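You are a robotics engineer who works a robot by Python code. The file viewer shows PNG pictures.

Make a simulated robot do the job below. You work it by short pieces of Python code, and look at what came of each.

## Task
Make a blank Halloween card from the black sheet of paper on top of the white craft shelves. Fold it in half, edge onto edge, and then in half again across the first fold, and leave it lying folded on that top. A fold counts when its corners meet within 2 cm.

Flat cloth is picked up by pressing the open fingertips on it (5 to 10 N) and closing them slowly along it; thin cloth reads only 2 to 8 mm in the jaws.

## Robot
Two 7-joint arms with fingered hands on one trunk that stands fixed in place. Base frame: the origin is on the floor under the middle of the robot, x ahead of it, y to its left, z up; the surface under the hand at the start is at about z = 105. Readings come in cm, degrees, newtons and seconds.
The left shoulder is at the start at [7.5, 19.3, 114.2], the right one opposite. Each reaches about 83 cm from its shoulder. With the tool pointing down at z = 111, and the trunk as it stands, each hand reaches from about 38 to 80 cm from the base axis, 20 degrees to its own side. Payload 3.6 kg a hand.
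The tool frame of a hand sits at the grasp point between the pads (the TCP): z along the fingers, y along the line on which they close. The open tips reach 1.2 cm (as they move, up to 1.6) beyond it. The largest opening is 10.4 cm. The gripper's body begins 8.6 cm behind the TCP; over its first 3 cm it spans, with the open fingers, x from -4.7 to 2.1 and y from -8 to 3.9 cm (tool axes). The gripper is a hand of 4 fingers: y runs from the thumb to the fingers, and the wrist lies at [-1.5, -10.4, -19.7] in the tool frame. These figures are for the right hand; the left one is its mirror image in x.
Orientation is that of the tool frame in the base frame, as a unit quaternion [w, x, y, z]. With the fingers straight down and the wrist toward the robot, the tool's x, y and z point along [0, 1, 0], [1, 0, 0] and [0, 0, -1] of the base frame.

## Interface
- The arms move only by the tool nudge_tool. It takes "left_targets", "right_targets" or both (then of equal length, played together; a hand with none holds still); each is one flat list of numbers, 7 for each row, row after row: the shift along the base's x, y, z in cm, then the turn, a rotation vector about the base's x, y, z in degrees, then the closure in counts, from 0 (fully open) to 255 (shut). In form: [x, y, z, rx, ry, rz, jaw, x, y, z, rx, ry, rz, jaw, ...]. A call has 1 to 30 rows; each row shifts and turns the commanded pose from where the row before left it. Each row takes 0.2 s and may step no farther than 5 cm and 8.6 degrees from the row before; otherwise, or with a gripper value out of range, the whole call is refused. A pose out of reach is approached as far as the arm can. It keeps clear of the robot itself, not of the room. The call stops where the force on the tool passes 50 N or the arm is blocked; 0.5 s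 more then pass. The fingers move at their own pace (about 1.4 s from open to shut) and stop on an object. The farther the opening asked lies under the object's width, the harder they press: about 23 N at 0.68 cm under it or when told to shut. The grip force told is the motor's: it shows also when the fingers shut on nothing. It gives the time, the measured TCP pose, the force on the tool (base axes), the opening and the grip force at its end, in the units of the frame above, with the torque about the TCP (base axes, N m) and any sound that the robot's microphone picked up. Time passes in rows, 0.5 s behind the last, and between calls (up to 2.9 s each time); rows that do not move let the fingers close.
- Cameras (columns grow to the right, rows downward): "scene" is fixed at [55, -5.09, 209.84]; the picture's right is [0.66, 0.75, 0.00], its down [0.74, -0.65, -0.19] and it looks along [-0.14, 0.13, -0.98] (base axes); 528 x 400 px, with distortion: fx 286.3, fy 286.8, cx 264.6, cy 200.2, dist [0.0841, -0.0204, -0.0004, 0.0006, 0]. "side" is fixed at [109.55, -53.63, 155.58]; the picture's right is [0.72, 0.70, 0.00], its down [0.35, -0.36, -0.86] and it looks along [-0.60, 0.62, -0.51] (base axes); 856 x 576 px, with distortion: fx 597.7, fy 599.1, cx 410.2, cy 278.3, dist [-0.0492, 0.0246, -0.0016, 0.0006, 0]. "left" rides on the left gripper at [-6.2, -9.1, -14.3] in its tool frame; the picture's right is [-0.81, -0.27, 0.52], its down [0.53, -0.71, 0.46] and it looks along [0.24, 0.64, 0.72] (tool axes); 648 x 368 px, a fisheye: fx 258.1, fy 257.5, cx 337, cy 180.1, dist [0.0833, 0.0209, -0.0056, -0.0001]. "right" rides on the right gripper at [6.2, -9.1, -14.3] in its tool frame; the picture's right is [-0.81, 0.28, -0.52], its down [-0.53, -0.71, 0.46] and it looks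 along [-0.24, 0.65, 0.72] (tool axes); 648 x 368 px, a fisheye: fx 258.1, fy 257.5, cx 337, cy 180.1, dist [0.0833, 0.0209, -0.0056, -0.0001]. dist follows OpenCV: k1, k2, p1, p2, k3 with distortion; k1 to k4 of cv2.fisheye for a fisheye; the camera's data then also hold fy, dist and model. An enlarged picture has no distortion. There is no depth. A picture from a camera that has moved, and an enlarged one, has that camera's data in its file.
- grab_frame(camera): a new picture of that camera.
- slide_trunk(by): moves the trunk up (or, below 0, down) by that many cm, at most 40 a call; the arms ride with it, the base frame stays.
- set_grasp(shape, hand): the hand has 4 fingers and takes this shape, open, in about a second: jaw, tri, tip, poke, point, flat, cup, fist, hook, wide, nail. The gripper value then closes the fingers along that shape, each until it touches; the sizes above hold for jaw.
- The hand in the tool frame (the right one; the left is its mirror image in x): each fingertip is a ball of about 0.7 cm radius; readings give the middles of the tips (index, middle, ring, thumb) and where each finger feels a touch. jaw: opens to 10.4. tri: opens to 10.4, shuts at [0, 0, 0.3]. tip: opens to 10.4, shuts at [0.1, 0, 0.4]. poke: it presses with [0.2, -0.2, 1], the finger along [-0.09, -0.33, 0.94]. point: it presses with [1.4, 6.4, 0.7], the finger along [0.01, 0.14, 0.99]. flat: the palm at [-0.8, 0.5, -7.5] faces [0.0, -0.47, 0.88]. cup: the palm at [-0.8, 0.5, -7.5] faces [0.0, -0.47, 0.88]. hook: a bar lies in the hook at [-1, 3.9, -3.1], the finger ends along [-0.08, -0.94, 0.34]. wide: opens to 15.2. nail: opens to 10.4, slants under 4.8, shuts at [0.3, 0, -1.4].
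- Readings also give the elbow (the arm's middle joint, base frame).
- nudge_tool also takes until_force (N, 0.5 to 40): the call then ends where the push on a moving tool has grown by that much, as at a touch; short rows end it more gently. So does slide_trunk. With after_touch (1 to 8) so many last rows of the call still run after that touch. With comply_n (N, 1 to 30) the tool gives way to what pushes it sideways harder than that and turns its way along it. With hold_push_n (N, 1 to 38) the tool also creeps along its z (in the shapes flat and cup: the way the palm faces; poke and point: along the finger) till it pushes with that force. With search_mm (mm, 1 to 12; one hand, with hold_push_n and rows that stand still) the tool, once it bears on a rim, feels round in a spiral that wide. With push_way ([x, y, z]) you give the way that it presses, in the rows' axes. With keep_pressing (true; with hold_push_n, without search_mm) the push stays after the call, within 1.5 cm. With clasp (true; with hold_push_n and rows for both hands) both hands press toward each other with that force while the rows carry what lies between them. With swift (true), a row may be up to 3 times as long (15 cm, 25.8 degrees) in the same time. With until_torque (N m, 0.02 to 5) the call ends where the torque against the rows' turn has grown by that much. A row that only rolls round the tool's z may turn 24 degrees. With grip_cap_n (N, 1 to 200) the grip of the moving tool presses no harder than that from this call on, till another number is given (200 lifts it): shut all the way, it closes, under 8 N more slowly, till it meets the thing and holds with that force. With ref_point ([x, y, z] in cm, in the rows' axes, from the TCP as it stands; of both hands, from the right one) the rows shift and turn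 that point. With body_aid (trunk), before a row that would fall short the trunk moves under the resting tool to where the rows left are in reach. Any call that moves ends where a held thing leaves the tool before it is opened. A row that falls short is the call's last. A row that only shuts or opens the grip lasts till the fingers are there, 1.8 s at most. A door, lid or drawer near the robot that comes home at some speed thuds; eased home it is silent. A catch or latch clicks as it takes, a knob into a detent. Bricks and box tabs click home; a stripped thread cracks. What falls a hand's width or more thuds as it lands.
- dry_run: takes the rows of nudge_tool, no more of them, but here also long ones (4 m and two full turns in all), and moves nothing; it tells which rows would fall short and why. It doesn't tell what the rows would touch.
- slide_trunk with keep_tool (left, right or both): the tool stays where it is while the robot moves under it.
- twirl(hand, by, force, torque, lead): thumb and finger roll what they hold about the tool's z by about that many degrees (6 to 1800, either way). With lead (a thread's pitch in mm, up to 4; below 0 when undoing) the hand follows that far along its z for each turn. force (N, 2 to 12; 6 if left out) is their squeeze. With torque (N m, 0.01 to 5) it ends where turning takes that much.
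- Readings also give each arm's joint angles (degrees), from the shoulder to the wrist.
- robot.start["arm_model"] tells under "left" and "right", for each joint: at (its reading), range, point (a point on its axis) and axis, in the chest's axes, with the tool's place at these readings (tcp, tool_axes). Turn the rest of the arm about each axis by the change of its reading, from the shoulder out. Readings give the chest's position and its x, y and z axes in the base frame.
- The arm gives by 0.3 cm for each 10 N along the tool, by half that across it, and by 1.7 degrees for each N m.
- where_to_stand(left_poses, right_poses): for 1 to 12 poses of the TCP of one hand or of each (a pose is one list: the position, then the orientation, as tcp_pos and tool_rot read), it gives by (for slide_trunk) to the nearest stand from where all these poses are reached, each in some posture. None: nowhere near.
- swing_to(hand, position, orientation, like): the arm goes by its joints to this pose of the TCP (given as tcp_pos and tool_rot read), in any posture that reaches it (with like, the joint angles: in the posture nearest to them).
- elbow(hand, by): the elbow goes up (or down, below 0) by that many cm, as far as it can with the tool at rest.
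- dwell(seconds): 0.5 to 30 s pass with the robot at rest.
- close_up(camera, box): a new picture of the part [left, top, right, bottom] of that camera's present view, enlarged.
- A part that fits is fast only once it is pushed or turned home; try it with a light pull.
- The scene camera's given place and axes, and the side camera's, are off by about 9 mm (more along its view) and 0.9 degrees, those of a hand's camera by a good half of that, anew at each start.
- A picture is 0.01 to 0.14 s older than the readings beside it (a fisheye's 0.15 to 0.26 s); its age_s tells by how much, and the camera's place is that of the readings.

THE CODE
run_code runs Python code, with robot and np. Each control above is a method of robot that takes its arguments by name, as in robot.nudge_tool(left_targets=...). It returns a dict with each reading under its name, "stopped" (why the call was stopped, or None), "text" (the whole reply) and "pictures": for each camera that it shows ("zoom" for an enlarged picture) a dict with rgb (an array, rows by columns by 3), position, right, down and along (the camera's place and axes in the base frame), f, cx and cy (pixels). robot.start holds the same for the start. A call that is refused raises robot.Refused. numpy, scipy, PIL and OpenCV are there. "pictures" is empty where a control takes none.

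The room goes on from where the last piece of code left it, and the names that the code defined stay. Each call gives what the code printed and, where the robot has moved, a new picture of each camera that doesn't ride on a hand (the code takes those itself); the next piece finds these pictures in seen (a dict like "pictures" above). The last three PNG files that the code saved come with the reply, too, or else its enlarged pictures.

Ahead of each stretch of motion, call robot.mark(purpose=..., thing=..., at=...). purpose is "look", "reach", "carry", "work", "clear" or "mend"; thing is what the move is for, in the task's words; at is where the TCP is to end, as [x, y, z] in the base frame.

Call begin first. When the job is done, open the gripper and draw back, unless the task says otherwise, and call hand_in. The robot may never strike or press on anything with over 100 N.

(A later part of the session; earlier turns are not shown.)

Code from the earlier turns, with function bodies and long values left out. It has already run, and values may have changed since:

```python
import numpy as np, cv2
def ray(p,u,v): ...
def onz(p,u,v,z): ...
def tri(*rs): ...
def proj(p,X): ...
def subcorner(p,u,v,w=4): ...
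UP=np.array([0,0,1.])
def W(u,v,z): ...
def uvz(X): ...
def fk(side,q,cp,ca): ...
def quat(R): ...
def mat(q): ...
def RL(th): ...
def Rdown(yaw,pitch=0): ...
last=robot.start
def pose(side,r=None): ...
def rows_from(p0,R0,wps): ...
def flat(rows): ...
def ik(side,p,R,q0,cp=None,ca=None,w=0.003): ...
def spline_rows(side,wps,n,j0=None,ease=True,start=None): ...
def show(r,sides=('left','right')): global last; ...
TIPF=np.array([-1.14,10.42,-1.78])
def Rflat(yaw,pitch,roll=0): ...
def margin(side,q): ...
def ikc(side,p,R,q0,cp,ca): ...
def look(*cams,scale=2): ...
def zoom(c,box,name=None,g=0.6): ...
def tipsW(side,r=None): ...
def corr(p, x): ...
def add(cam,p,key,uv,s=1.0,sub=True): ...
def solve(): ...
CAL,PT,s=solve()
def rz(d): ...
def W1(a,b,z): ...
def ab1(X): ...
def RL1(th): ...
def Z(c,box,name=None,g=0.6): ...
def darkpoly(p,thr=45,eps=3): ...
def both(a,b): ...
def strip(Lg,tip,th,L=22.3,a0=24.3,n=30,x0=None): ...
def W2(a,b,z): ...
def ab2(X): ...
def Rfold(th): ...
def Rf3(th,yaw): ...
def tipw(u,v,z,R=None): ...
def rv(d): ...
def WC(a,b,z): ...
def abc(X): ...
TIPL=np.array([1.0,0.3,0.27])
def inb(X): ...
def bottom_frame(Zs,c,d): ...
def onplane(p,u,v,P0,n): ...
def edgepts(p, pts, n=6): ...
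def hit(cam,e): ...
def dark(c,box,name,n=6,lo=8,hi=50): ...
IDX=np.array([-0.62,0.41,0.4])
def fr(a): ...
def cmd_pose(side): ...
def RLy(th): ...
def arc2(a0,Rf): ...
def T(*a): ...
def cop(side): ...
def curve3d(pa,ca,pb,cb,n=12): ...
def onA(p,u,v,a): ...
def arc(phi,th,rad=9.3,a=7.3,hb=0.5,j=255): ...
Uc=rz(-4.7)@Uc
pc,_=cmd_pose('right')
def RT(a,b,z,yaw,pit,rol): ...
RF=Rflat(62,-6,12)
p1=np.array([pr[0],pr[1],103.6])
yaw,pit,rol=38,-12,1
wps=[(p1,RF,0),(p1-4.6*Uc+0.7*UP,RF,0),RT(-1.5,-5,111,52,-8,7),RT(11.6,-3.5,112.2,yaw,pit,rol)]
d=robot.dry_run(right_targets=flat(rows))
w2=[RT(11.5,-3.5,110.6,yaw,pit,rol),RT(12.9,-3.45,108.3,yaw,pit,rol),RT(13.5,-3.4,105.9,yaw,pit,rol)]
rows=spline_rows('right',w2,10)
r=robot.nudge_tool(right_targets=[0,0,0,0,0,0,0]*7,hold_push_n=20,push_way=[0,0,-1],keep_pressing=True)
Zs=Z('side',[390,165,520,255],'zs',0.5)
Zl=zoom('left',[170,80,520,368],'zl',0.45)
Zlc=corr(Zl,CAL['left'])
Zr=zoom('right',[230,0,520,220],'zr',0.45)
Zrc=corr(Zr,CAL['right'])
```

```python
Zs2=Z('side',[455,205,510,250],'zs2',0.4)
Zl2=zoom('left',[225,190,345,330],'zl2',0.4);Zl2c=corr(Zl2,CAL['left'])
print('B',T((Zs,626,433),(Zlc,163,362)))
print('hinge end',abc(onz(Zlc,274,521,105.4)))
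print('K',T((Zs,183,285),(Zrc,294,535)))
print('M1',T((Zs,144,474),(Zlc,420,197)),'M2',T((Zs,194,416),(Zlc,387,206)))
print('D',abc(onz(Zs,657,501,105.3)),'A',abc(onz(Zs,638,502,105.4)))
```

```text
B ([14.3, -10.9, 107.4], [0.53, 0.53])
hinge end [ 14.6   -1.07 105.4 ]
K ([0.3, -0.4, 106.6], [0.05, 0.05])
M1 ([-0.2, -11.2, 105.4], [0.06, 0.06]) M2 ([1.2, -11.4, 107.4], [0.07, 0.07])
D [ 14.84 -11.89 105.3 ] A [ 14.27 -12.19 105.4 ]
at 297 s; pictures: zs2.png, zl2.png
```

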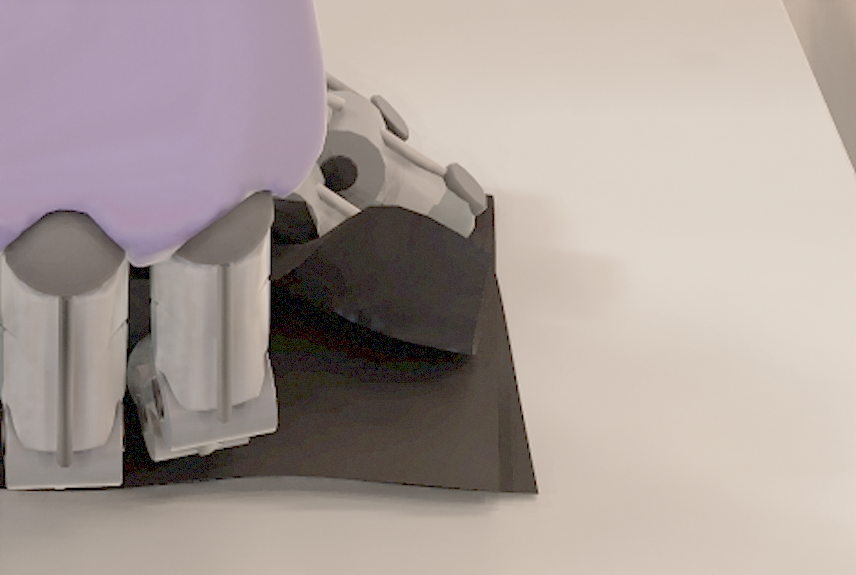

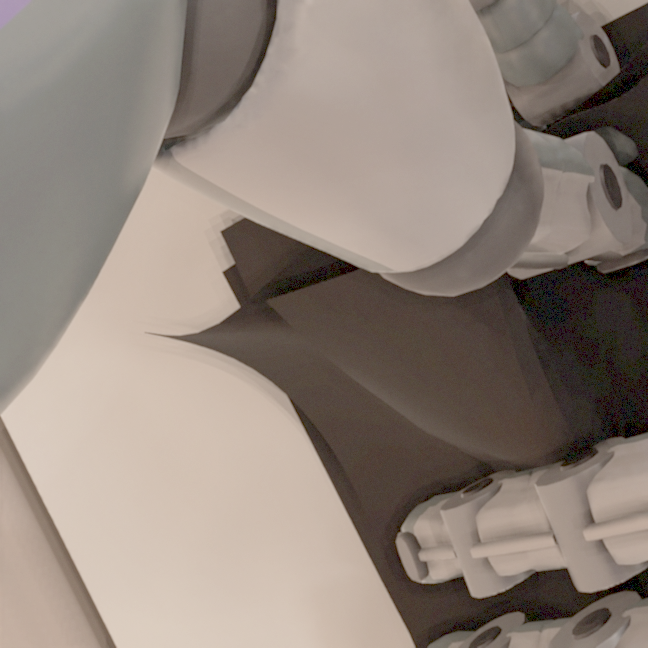

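```python
for s in [(473,353),(400,206),(365,207),(490,255),(315,240),(278,200)]:
    for l in [(145,333),(267,301)]:
        print(s,l,T((Zs2,*s),(Zl2c,*l)))
print('D',T((Zs2,537,492),(Zl2c,222,272)),T((Zs2,537,492),(Zl2c,220,232)),'A',T((Zs2,500,490),(Zl2c,220,232)))
Zc=Z('scene',[285,150,345,194],'zc',0.4)
```

```text
(473, 353) (145, 333) ([14.3, -11.1, 107.6], [0.61, 0.61])
(473, 353) (267, 301) ([13.7, -10.3, 106.5], [0.32, 0.32])
(400, 206) (145, 333) ([12.9, -10.8, 109.5], [0.31, 0.31])
(400, 206) (267, 301) ([12.3, -10.1, 108.6], [0.51, 0.51])
(365, 207) (145, 333) ([12.5, -10.8, 109.6], [0.5, 0.5])
(365, 207) (267, 301) ([12.0, -10.2, 108.8], [0.31, 0.31])
(490, 255) (145, 333) ([14.1, -10.9, 108.6], [0.06, 0.06])
(490, 255) (267, 301) ([13.4, -10.2, 107.7], [0.84, 0.84])
(315, 240) (145, 333) ([12.1, -10.9, 109.5], [0.93, 0.93])
(315, 240) (267, 301) ([11.6, -10.3, 108.5], [0.12, 0.12])
(278, 200) (145, 333) ([11.6, -10.9, 110.1], [0.94, 0.94])
(278, 200) (267, 301) ([11.1, -10.2, 109.2], [0.17, 0.17])
D ([14.9, -11.5, 105.1], [0.05, 0.05]) ([14.7, -12.1, 105.3], [0.18, 0.18]) A ([14.3, -12.1, 105.4], [0.03, 0.03])
at 297 s; pictures: zc.png
```

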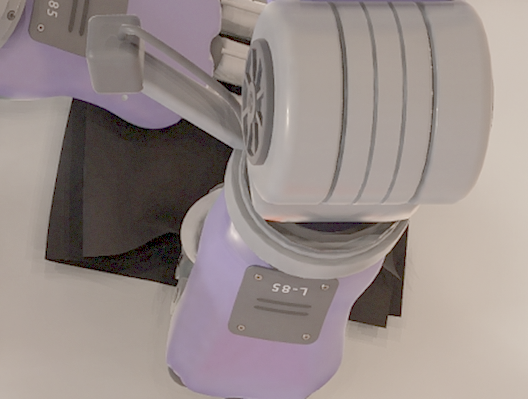

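```python
def press_at(a,b,yaw,pit,rol,lift=108.6,F=16,n=7,hold=6,start=None,dry=False):
    pr,Rr_=pose('right');pc,_=cmd_pose('right')
    Rc=start
    tgt=RT(a,b,105.6,yaw,pit,rol)
    cur=abc(tipsW('right')[1])
    w0=(np.array([pc[0],pc[1],(WC(0,0,lift)-Rc@TIPF)[2]-0.7]),Rc,0)
    w0=(w0[0]+0.15*(tgt[0]-w0[0])*[1,1,0],Rc,0)
    w1=RT(a+0.1*(cur[0]-a),b,lift-0.5,yaw,pit,rol)
    rows=spline_rows('right',[w0,w1,RT(a,b,104.9,yaw,pit,rol)],n,start=(pc,Rc))
    d=robot.dry_run(right_targets=flat(rows));print(d['text'][:300])
    if dry or not d['text'].startswith('every row'): return None
    robot.mark(purpose='work',thing='black sheet: crease of the second fold',at=tgt[0].round(1).tolist())
    r=robot.nudge_tool(right_targets=flat(rows));show(r,('right',))
    r=robot.nudge_tool(right_targets=[0,0,0,0,0,0,0]*hold,hold_push_n=F,push_way=[0,0,-1],keep_pressing=True);show(r)
    print(abc(tipsW('right')).round(1),abc(cop('right')).round(1))
    return tgt[1]
Rcur=Rflat(38,-12,1)
Rn=press_at(8.2,-3.5,40,-8,0,start=Rcur,n=8)
Zs=Z('side',[390,165,520,255],'zs',0.5)
Zl=zoom('left',[170,80,520,368],'zl',0.45);Zlc=corr(Zl,CAL['left'])
Zr=zoom('right',[230,0,520,220],'zr',0.45);Zrc=corr(Zr,CAL['right'])
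```

```text
right hand would fall short: row 8 (row 8: the arm would meet the other arm; short by 1.3 cm and 0.0 degrees; the last pose is in reach with the trunk moved by -5.0 cm; with body_aid the robot looks for a place from which the rows are in reach)
right fingertips at the last pose, as now bent (base fr
at 297 s; pictures: scene, side, zs.png, zl.png, zr.png
```

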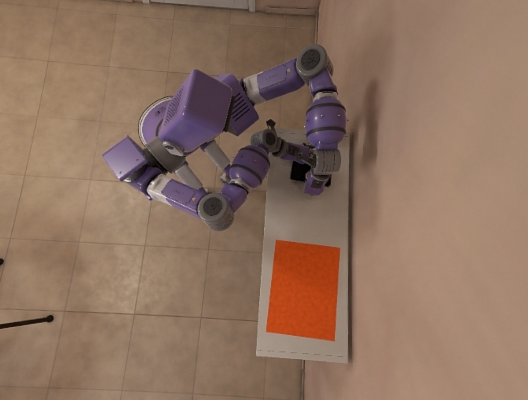

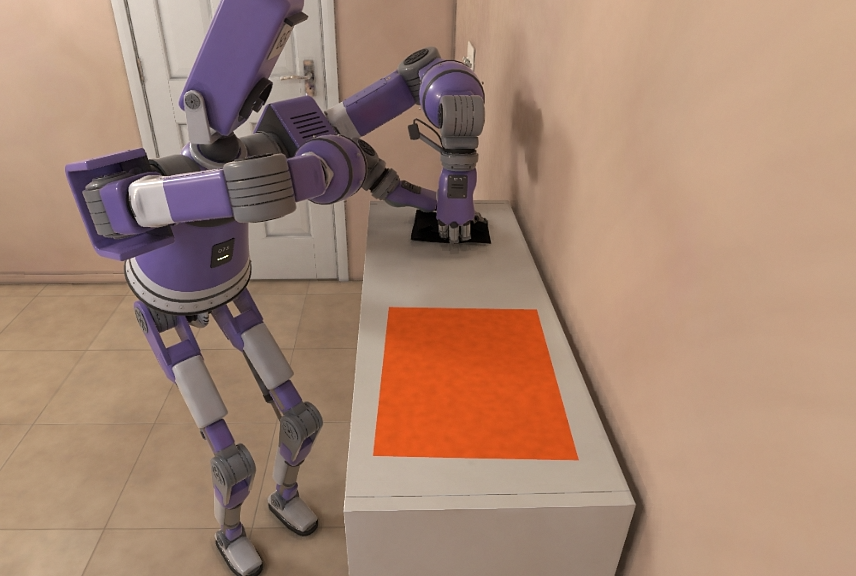

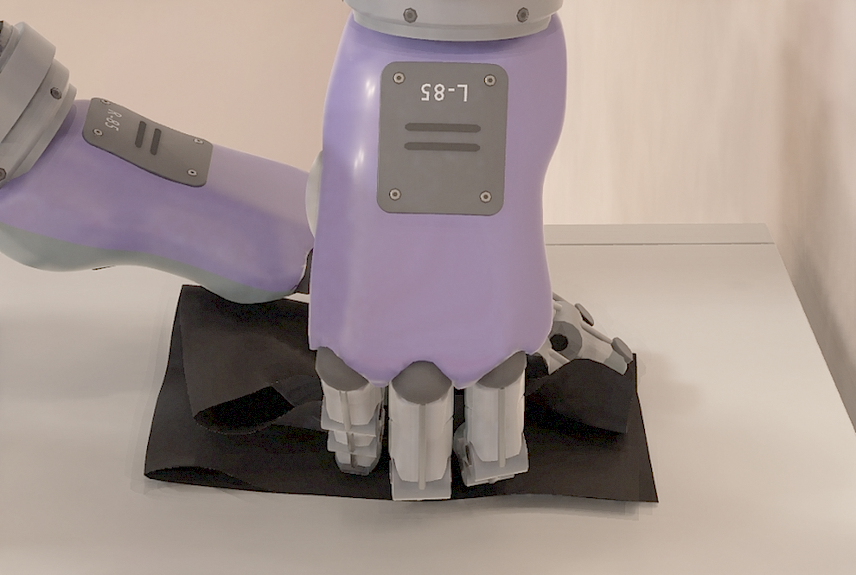

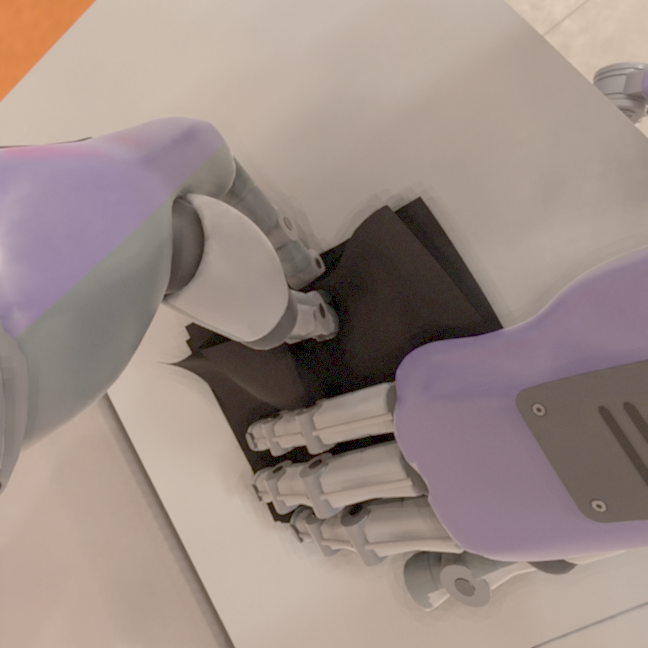

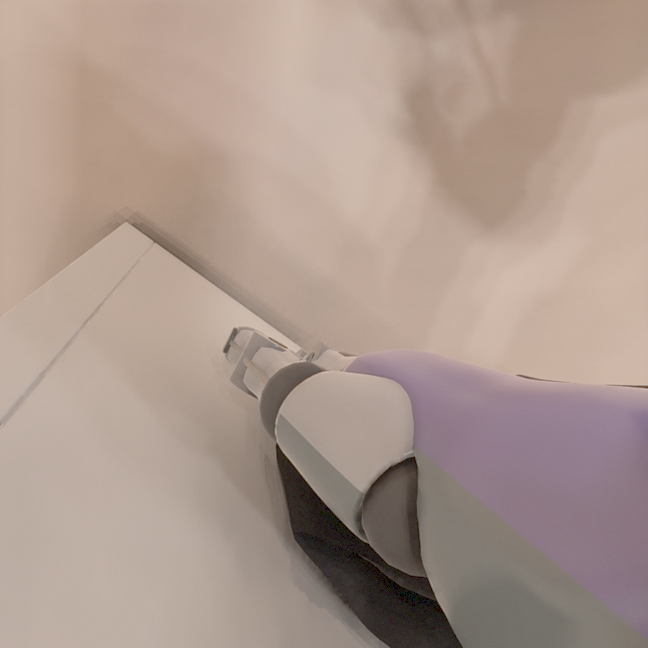

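```python
for args in [(8.2,-3.0,40,-8,0),(8.2,-3.5,45,-8,4),(8.2,-3.1,45,-8,4),(8.2,-3.1,40,-12,1),(3.0,-3.1,45,-6,4),(3.0,-3.1,52,0,4),(3.0,-3.1,52,4,8)]:
    print(args,end=' ');press_at(*args,start=Rcur,n=8,dry=True)
```

```text
(8.2, -3.0, 40, -8, 0) right hand would fall short: row 8 (row 8: the arm would meet the other arm; short by 1.5 cm and 0.0 degrees; the last pose is in reach with the trunk moved by -5.0 cm; with body_aid the robot looks for a place from which the rows are in reach)
right fingertips at the last pose, as now bent (base fr
(8.2, -3.5, 45, -8, 4) every row is in reach
right fingertips at the last pose, as now bent (base frame): [[39.1, 31.7, 106.1], [41.4, 31.0, 105.7], [42.3, 28.6, 105.7], [34.1, 30.5, 107.9]]
(8.2, -3.1, 45, -8, 4) every row is in reach
right fingertips at the last pose, as now bent (base frame): [[38.8, 32.0, 106.1], [41.1, 31.3, 105.7], [42.0, 28.9, 105.7], [33.8, 30.8, 107.9]]
(8.2, -3.1, 40, -12, 1) right hand would fall short: row 6, 7, 8 (row 6: the arm would meet the other arm; short by 0.5 cm and 0.0 degrees; the last pose is in reach with the trunk moved by -5.0 cm; with body_aid the robot looks for a place from which the rows are in reach)
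right fingertips at the last pose, as now bent (b
(3.0, -3.1, 45, -6, 4) right hand would fall short: row 8 (row 8: the arm would meet the other arm; short by 1.9 cm and 0.0 degrees; the last pose is in reach with the trunk moved by -5.0 cm; with body_aid the robot looks for a place from which the rows are in reach)
right fingertips at the last pose, as now bent (base fr
(3.0, -3.1, 52, 0, 4) every row is in reach
right fingertips at the last pose, as now bent (base frame): [[34.8, 28.5, 106.3], [37.2, 28.0, 105.7], [38.4, 25.8, 105.8], [30.2, 26.8, 108.6]]
(3.0, -3.1, 52, 4, 8) every row is in reach
right fingertips at the last pose, as now bent (base frame): [[34.9, 28.5, 106.5], [37.2, 28.0, 105.7], [38.4, 25.8, 105.7], [30.5, 26.9, 109.2]]
at 297 s; pictures: scene, side
```

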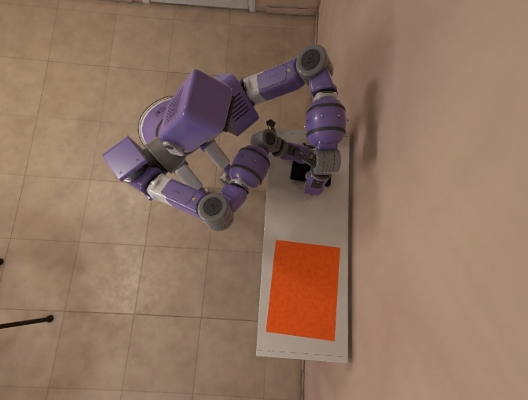

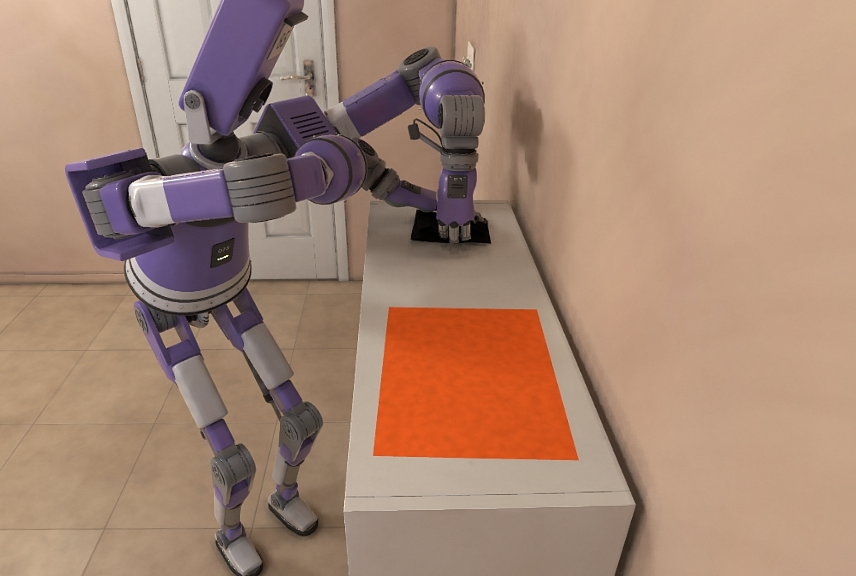

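```python
Rn=press_at(8.4,-3.5,47,-6,4,start=Rcur,n=8)
if Rn is not None:
    Rcur=Rn
    Zs0=Z('side',[390,165,520,255],'zs0',0.5)
    Rn=press_at(3.3,-3.1,54,1,3,start=Rcur,n=8,lift=109.4)
    if Rn is not None: Rcur=Rn
Zs=Z('side',[390,165,520,255],'zs',0.5)
Zl=zoom('left',[170,80,520,368],'zl',0.45);Zlc=corr(Zl,CAL['left'])
```

```text
every row is in reach
right fingertips at the last pose, as now bent (base frame): [[39.2, 31.8, 106.2], [41.6, 31.1, 105.7], [42.5, 28.8, 105.8], [34.3, 30.4, 108.0]]
t 299.4 stopped None
right tcp uvz [  6.38   3.9  102.62] F [-0.4, -1.1, 4.0] T [0.25, -0.34, 0.03] gap 9.59 grip 0.1 q [138.0, -4.4, -90.0, 112.3, -116.8, 66.4, -97.3] elbow [ 34.91 -21.93 123.99]
   tips [[5.49, 13.13, 106.23], [7.76, 14.52, 106.09], [9.86, 13.39, 106.08], [2.82, 8.92, 108.26]]
  | left_still pressing with: 12
  | left_touch: [[-0.24, 0.5, 1.13], -, -, -]
  | right joints allow a turn about the tool's z of: [50.0, -40.0]
  | chest position: [5.55, -0.12, 115.41]
t 301.2 stopped None
left tcp uvz [ 14.06  11.88 106.16] F [0.0, -0.1, 11.3] T [0.0, 0.07, 0.01] gap 0.0 grip 9.7 q [-11.7, 128.4, 51.2, 103.4, 118.7, -79.0, -9.1] elbow [-13.76  10.08 129.05]
   tips [[13.84, 11.34, 105.75], [14.2, 12.87, 105.69], [14.41, 14.65, 106.2], [12.76, 12.0, 106.37]]
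right tcp uvz [  6.59   4.31 102.12] F [-1.1, -0.6, 14.0] T [0.85, -1.13, -0.16] gap 0.0 grip 0.2 q [137.2, -4.2, -91.3, 113.6, -120.6, 66.1, -95.4] elbow [ 34.96 -21.99 123.52]
   tips [[5.79, 13.48, 106.1], [8.01, 14.72, 105.8], [10.16, 13.67, 105.85], [3.02, 9.15, 107.92]]
  | left_mean force: [-0.15, -0.27, 11.34]
  | left_still pressing with: 12
  | left_touch: [[-0.3, 0.53, 1.09], -, -, -]
  | right_mean force: [0.28, -1.02, 9.95]
  | right_still pressing with: 16
  | right joints allow a turn about the tool's z of: [50.0, -40.0]
  | chest position: [5.51, -0.15, 115.42]
[[  7.3  -1.5 106.1]
 [  8.8  -3.6 105.8]
 [  8.1  -5.9 105.9]
 [  2.7   0.6 107.9]] [  8.2  -4.  105. ]
every row is in reach
right fingertips at the last pose, as now bent (base frame): [[35.1, 28.4, 106.2], [37.6, 28.1, 105.7], [38.7, 26.0, 105.9], [30.6, 26.8, 108.6]]
t 303.4 stopped None
right tcp uvz [  7.04  -1.32 103.94] F [-0.9, -1.0, 4.1] T [0.33, -0.26, -0.04] gap 0.0 grip 0.1 q [141.9, 1.1, -87.5, 117.7, -103.0, 64.8, -107.3] elbow [ 36.33 -24.44 126.18]
   tips [[4.97, 8.16, 106.44], [7.12, 9.51, 105.91], [9.3, 8.85, 106.2], [2.71, 3.84, 108.87]]
  | left_still pressing with: 12
  | left_touch: [[-0.23, 0.32, 1.09], -, -, -]
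  | right joints allow a turn about the tool's z of: [80.0, -40.0]
  | chest position: [5.65, -0.15, 115.45]
t 305.1 stopped None
left tcp uvz [ 14.18  12.06 106.11] F [1.0, -0.1, 11.0] T [0.05, 0.0, -0.03] gap 0.0 grip 8.9 q [-11.8, 128.4, 51.1, 103.5, 118.6, -78.7, -9.2] elbow [-13.73  10.1  129.16]
   tips [[13.92, 11.51, 105.89], [14.19, 13.16, 105.86], [14.52, 14.83, 106.16], [12.82, 12.19, 106.31]]
right tcp uvz [  6.94  -1.23 103.16] F [-2.4, -3.2, 12.1] T [1.03, -0.94, -0.04] gap 9.61 grip 0.1 q [141.1, 1.4, -88.7, 119.5, -107.4, 64.0, -104.7] elbow [ 36.84 -24.46 126.09]
   tips [[4.8, 7.97, 105.91], [6.87, 9.48, 105.63], [9.05, 8.84, 105.79], [2.59, 3.72, 108.29]]
  | left_mean force: [0.26, -0.22, 11.06]
  | left_still pressing with: 12
  | left_touch: [[-0.29, 0.4, 1.14], -, -, -]
  | right_mean force: [-1.28, -2.48, 9.67]
  | right_still pressing with: 16
  | right joints allow a turn about the tool's z of: [70.0, -40.0]
  | chest position: [5.6, -0.2, 115.45]
[[  1.7  -1.3 105.9]
 [  3.5  -3.1 105.6]
 [  3.1  -5.4 105.8]
 [ -2.8   0.4 108.3]] [  3.7  -3.2 105. ]
at 305 s; pictures: scene, side, zs0.png, zs.png, zl.png
```

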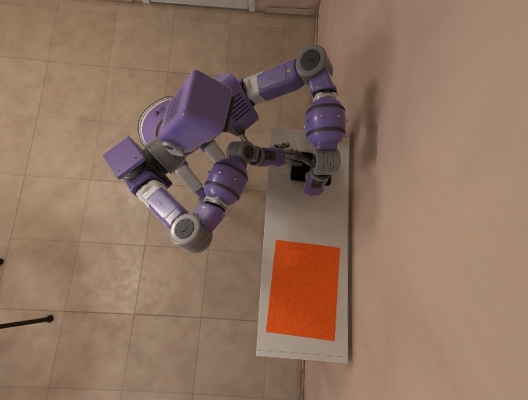

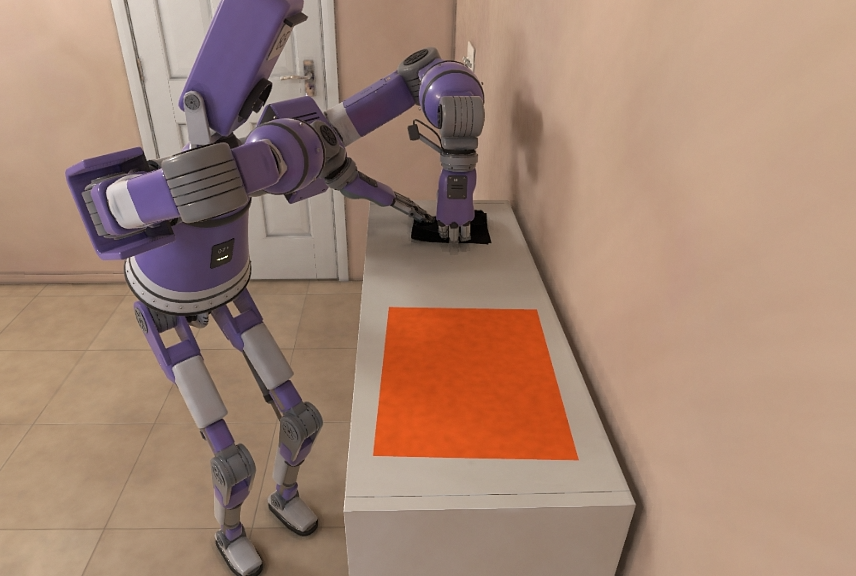

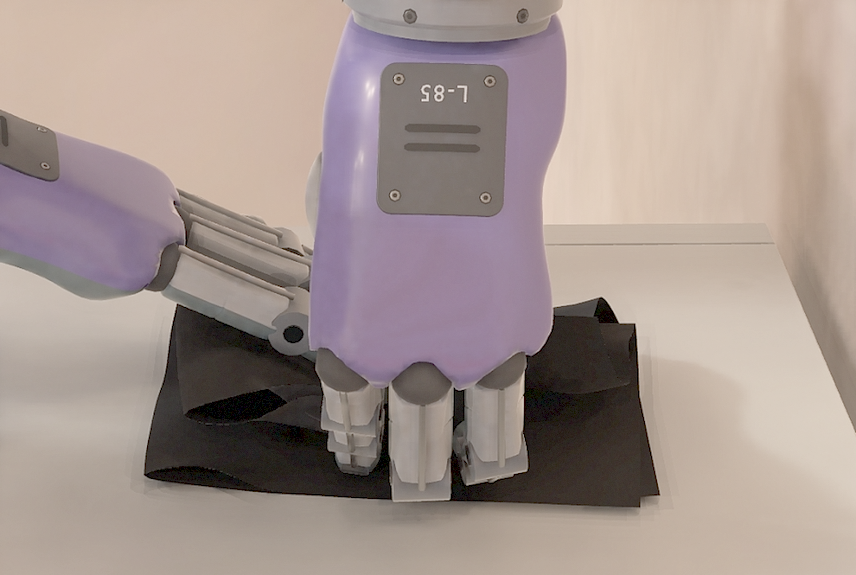

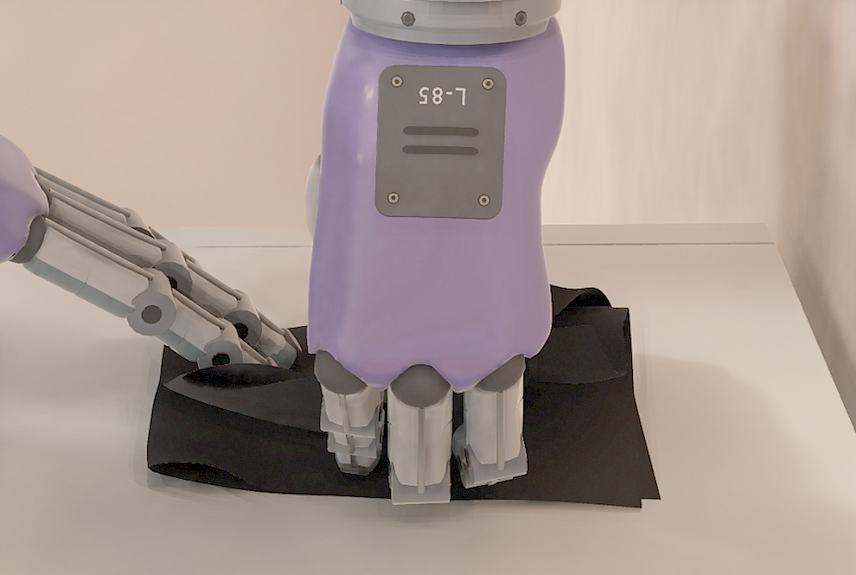

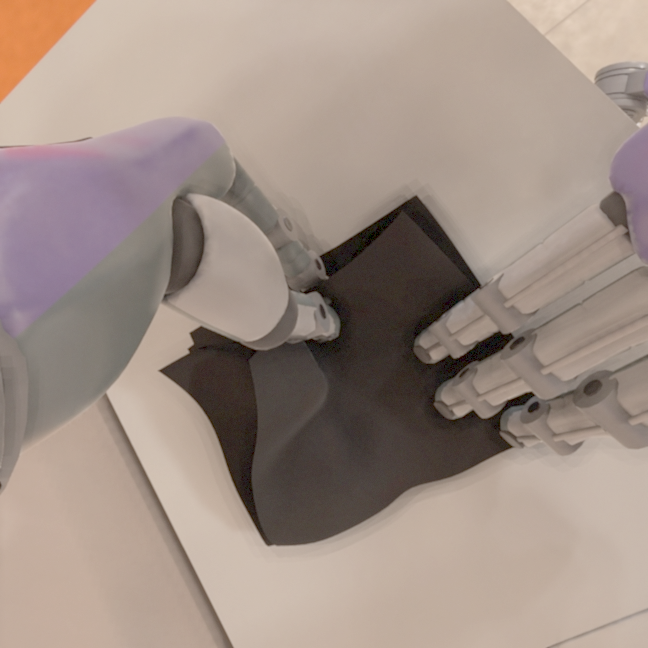

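```python
print('B',T((Zs,629,308),(Zlc,160,371)),'C',T((Zs,563,310),(Zlc,250,360)))
pl,Rl=pose('left');pcl,_=cmd_pose('left');print(abc(pl),abc(pcl))
R0=RLy(120)
P=abc(pl)
wps=[(WC(P[0],P[1]-0.1,106.7),R0,235),(WC(P[0],P[1]-0.9,107.3),R0,200),(WC(P[0],P[1]-1.9,108.0),R0,170)]
rows=rows_from(pcl,R0,[(pcl+(wps[0][0]-pcl)*0.6,R0,250),wps[0],((wps[0][0]+wps[1][0])/2,R0,217),wps[1],((wps[1][0]+wps[2][0])/2,R0,185),wps[2]])
w2=[(WC(P[0]+0.3,P[1]-3.6,110.5),RLy(117),170),(WC(10.0,-11.5,116.5),RLy(100),215)]
rows+=spline_rows('left',w2,7,j0=170,start=wps[2][:2])
d=robot.dry_run(left_targets=flat(rows));print(d['text'][:300])
robot.mark(purpose='clear',thing='black sheet: let go of the flap',at=w2[-1][0].round(1).tolist())
r=robot.nudge_tool(left_targets=flat(rows));show(r)
Zs=Z('side',[390,165,520,255],'zs',0.5)
Zl=zoom('left',[170,60,520,368],'zl',0.45);Zlc=corr(Zl,CAL['left'])
Zc=Z('scene',[270,122,350,194],'zc',0.5)
```

```text
B ([13.3, -10.3, 110.2], [0.6, 0.6]) C ([10.8, -8.6, 109.0], [1.37, 1.37])
[  7.   -10.05 106.11] [  7.02  -9.9  105.58]
every row is in reach
left fingertips at the last pose, as now bent (base frame): [[47.5, 25.4, 116.2], [48.8, 26.5, 116.2], [50.1, 27.6, 116.5], [47.1, 26.8, 116.3]]
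t 308.2 stopped None
left tcp uvz [ 15.9   14.82 116.68] F [0.5, -0.1, 0.2] T [0.0, -0.04, -0.01] gap 2.08 grip 5.8 q [-6.3, 123.0, 58.9, 92.4, 126.5, -79.3, -18.4] elbow [-17.29   9.11 129.05]
   tips [[17.12, 14.03, 116.15], [17.66, 15.68, 115.93], [17.81, 17.39, 116.4], [14.37, 15.05, 116.83]]
right tcp uvz [  6.99  -1.07 103.23] F [-1.1, -1.4, 16.0] T [1.23, -1.12, -0.05] gap 0.03 grip 0.0 q [141.0, 1.5, -88.9, 120.0, -108.7, 63.8, -103.8] elbow [ 36.47 -24.16 126.06]
   tips [[4.77, 8.28, 106.15], [6.74, 9.61, 105.73], [9.21, 8.94, 105.97], [2.65, 3.82, 108.43]]
  | right_still pressing with: 16
  | left joints allow a turn about the tool's z of: [70.0, 0.0]
  | chest position: [5.67, -0.17, 115.44]
at 308 s; pictures: scene, side, zs.png, zl.png, zc.png
```

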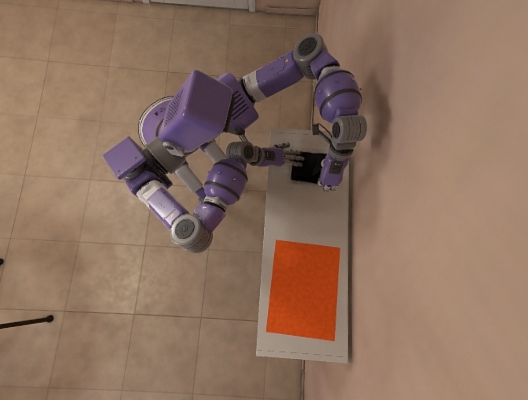

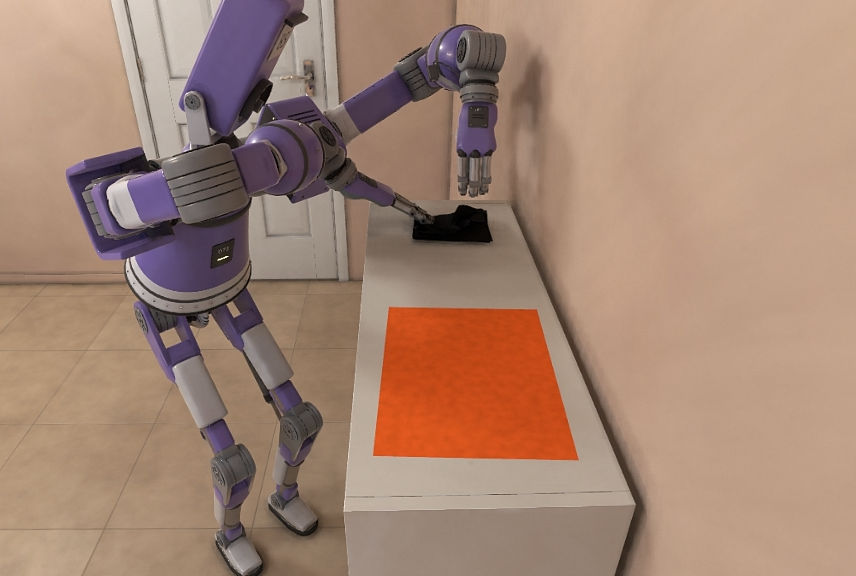

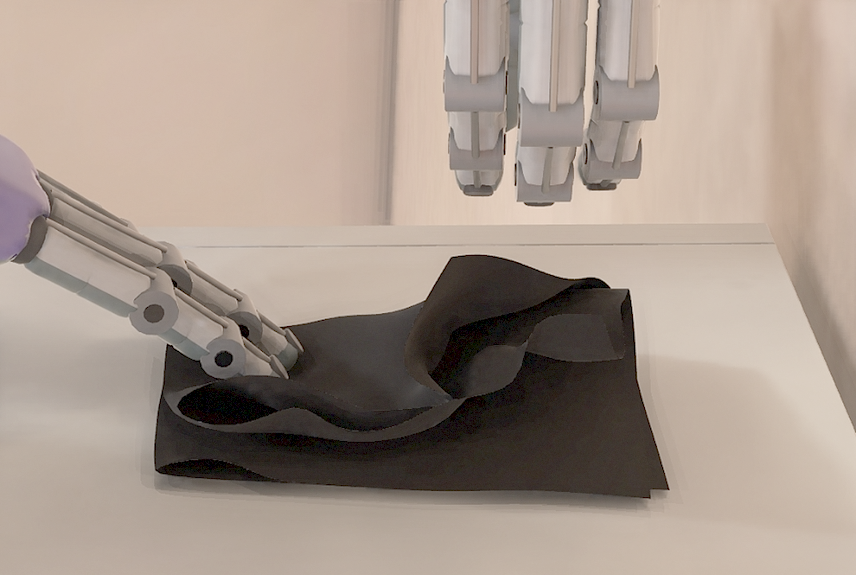

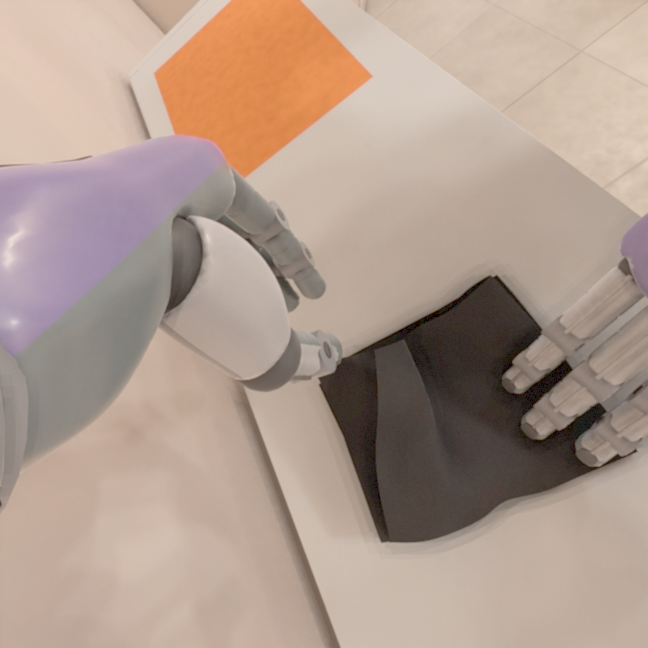

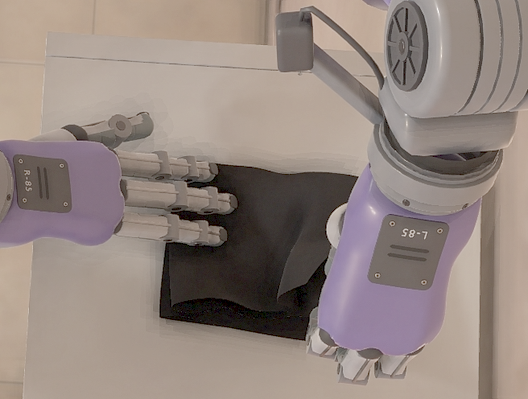

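```python
Zs2=Z('side',[440,198,500,248],'zs2',0.4)
Zl2=zoom('left',[320,190,450,320],'zl2',0.4);Zl2c=corr(Zl2,CAL['left'])
Zc2=Z('scene',[290,148,330,188],'zc2',0.4)
for s in [(450,257),(408,360),(485,256),(450,400)]:
    for l in [(375,350),(405,340)]:
        print(s,l,T((Zs,*s),(Zlc,*l)))
    print(s,'c',T((Zs,*s),(Zc,277,299)))
print('B',T((Zs,629,289),(Zlc,320,380)),T((Zs,622,360),(Zlc,320,380)))
print('M2',T((Zs,165,398),(Zc,171,307)),'M1',T((Zs,155,470),(Zc,160,317)))
print('hinge end',T((Zs,600,280),(Zlc,386,541)))
```

```text
(450, 257) (375, 350) ([8.6, -9.6, 111.8], [0.01, 0.01])
(450, 257) (405, 340) ([7.7, -9.3, 111.6], [0.85, 0.85])
(450, 257) c ([7.8, -11.1, 112.4], [0.77, 0.77])
(408, 360) (375, 350) ([8.3, -10.2, 109.0], [0.89, 0.89])
(408, 360) (405, 340) ([7.4, -9.9, 108.6], [0.09, 0.09])
(408, 360) c ([7.4, -10.1, 108.7], [0.02, 0.02])
(485, 256) (375, 350) ([9.1, -9.6, 111.7], [0.48, 0.48])
(485, 256) (405, 340) ([8.2, -9.3, 111.6], [1.35, 1.35])
(485, 256) c ([8.3, -11.1, 112.3], [1.27, 1.27])
(450, 400) (375, 350) ([9.1, -10.4, 107.8], [0.39, 0.39])
(450, 400) (405, 340) ([8.1, -10.1, 107.4], [0.64, 0.64])
(450, 400) c ([8.2, -9.6, 107.2], [0.57, 0.57])
B ([13.3, -9.8, 110.8], [0.49, 0.49]) ([13.6, -10.2, 109.0], [0.06, 0.06])
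M2 ([0.6, -11.5, 108.0], [0.17, 0.17]) M1 ([0.2, -11.6, 105.7], [0.05, 0.05])
hinge end ([13.8, -0.9, 107.5], [0.28, 0.28])
at 308 s; pictures: zs2.png, zl2.png, zc2.png
```

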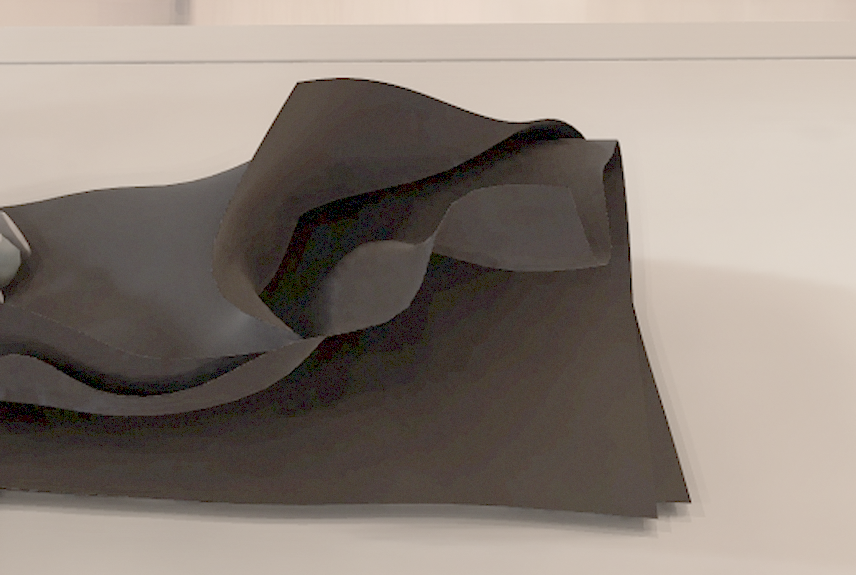

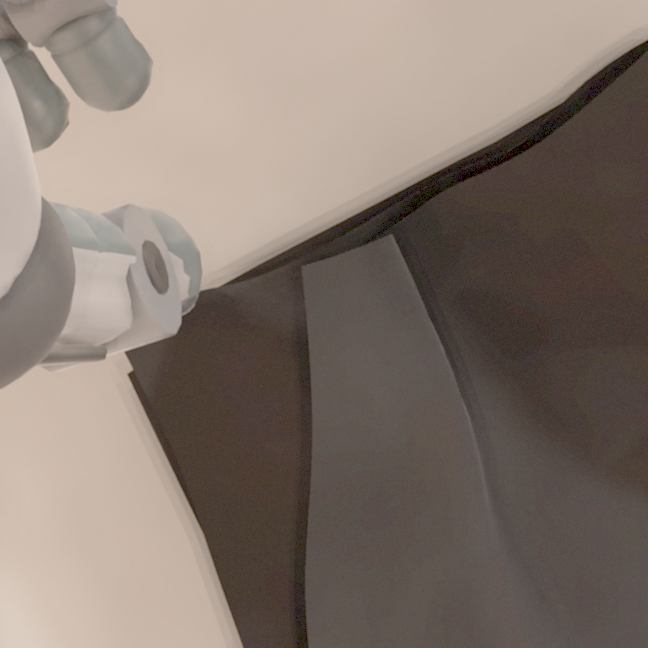

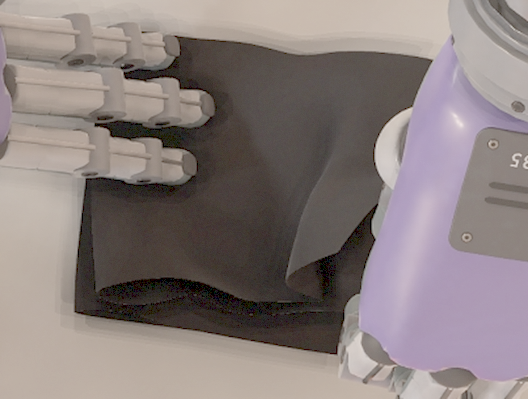

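```python
print(last['left_fingertips'],TIPL,IDX)
tipsLs=np.array([[-0.6,0.7,0.4],[1.1,0.7,0.4],[2.7,0.8,0],[0,-0.8,0.3]])
Rs=RLy(105)
def LT(a,b,z,R,j=255,tip=1): return (WC(a,b,z)-R@tipsLs[tip],R,j)
wps=[LT(6.2,-10.6,115.0,Rs),LT(4.2,-9.4,112.3,Rs),LT(4.6,-9.1,110.3,Rs),LT(8.5,-9.2,109.5,Rs),LT(12.0,-9.5,108.2,Rs),LT(13.3,-9.7,107.2,Rs)]
for w in wps: print(abc(tipsLs@Rs.T+w[0]).round(1).tolist())
rows=spline_rows('left',wps,18,j0=225)
d=robot.dry_run(left_targets=flat(rows));print(d['text'][:500])
```

```text
[[-0.63, 1.38, 0.29], [1.07, 1.74, 0.45], [2.79, 1.59, 0.0], [0.03, -1.55, 0.13]] [1.   0.3  0.27] [-0.62  0.41  0.4 ]
[[4.5, -10.6, 115.0], [6.2, -10.6, 115.0], [7.8, -10.8, 115.4], [5.1, -9.2, 115.5]]
[[2.5, -9.4, 112.3], [4.2, -9.4, 112.3], [5.8, -9.6, 112.7], [3.1, -8.0, 112.8]]
[[2.9, -9.1, 110.3], [4.6, -9.1, 110.3], [6.2, -9.3, 110.7], [3.5, -7.7, 110.8]]
[[6.8, -9.2, 109.5], [8.5, -9.2, 109.5], [10.1, -9.4, 109.9], [7.4, -7.8, 110.0]]
[[10.3, -9.5, 108.2], [12.0, -9.5, 108.2], [13.6, -9.7, 108.6], [10.9, -8.1, 108.7]]
[[11.6, -9.7, 107.2], [13.3, -9.7, 107.2], [14.9, -9.9, 107.6], [12.2, -8.3, 107.7]]
every row is in reach
left fingertips at the last pose, as now bent (base frame): [[48.6, 27.6, 107.0], [50.0, 28.5, 106.8], [51.3, 29.6, 107.2], [47.2, 30.2, 107.9]]
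at 308 s; pictures: scene, side
```

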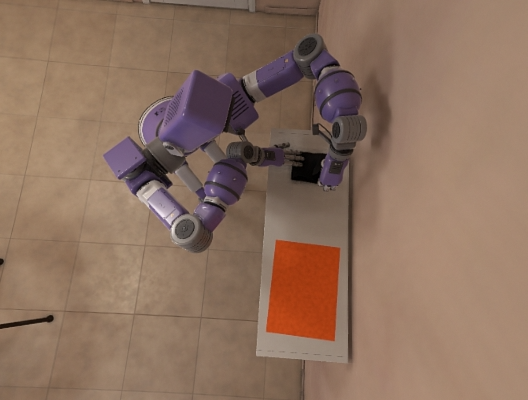

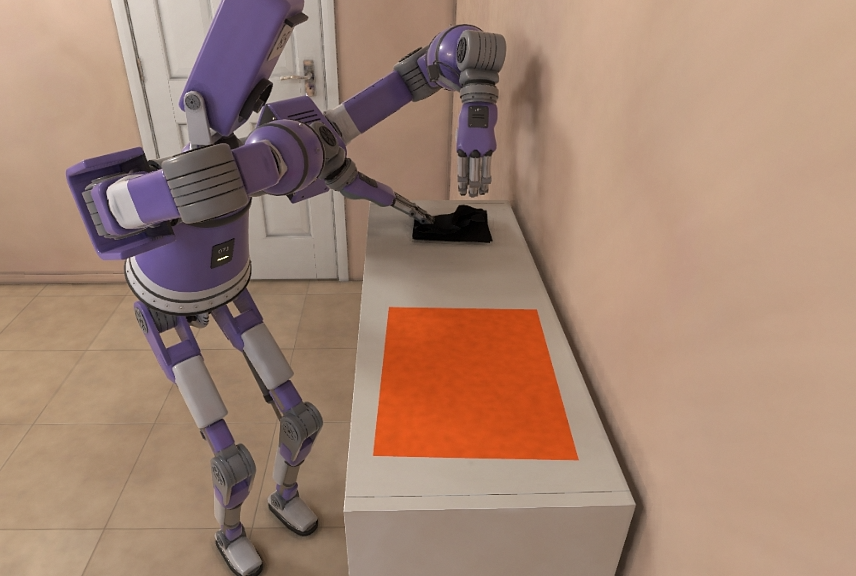

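```python
wps=[LT(6.2,-10.2,115.0,Rs),LT(4.3,-8.6,112.4,Rs),LT(4.7,-8.3,110.1,Rs),LT(8.3,-8.4,109.2,Rs),LT(11.3,-8.7,108.1,Rs),LT(12.6,-9.0,107.1,Rs)]
rows=spline_rows('left',wps,18,j0=225)
d=robot.dry_run(left_targets=flat(rows));print(d['text'][:200])
robot.mark(purpose='mend',thing='black sheet: smooth the wave out of the flap',at=wps[-1][0].round(1).tolist())
r=robot.nudge_tool(left_targets=flat(rows));show(r)
print(abc(tipsW('left')).round(1))
Zs=Z('side',[390,165,520,255],'zs',0.5)
Zl=zoom('left',[170,80,520,368],'zl',0.45);Zlc=corr(Zl,CAL['left'])
Zs2=Z('side',[440,200,505,250],'zs2',0.4)
```

```text
every row is in reach
left fingertips at the last pose, as now bent (base frame): [[47.6, 27.7, 106.9], [49.1, 28.6, 106.7], [50.4, 29.7, 107.1], [46.2, 30.3, 107.7]]
t 312.2 stopped None
left tcp uvz [ 13.22  16.76 107.49] F [-1.1, -0.6, 1.1] T [-0.02, 0.01, -0.02] gap 0.0 grip 9.0 q [-14.7, 115.5, 58.3, 99.6, 117.1, -76.2, -19.2] elbow [-18.56  10.72 124.68]
   tips [[13.54, 16.06, 106.94], [13.7, 17.81, 107.05], [13.55, 19.57, 107.43], [12.93, 16.96, 107.41]]
right tcp uvz [  6.96  -1.09 103.24] F [1.4, 0.5, 16.1] T [1.27, -1.2, 0.01] gap 0.03 grip 0.0 q [140.9, 1.4, -88.9, 119.9, -108.8, 63.7, -104.0] elbow [ 36.85 -24.33 126.03]
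   tips [[4.73, 8.25, 106.19], [6.92, 9.49, 105.7], [9.17, 8.93, 106.02], [2.62, 3.77, 108.46]]
  | right_still pressing with: 16
  | left joints allow a turn about the tool's z of: [90.0, -140.0]
  | chest position: [5.66, -0.13, 115.49]
[[ 10.9  -8.9 106.9]
 [ 12.6  -8.8 107.1]
 [ 14.4  -8.5 107.4]
 [ 11.7  -8.2 107.4]]
at 312 s; pictures: scene, side, zs.png, zl.png, zs2.png
```

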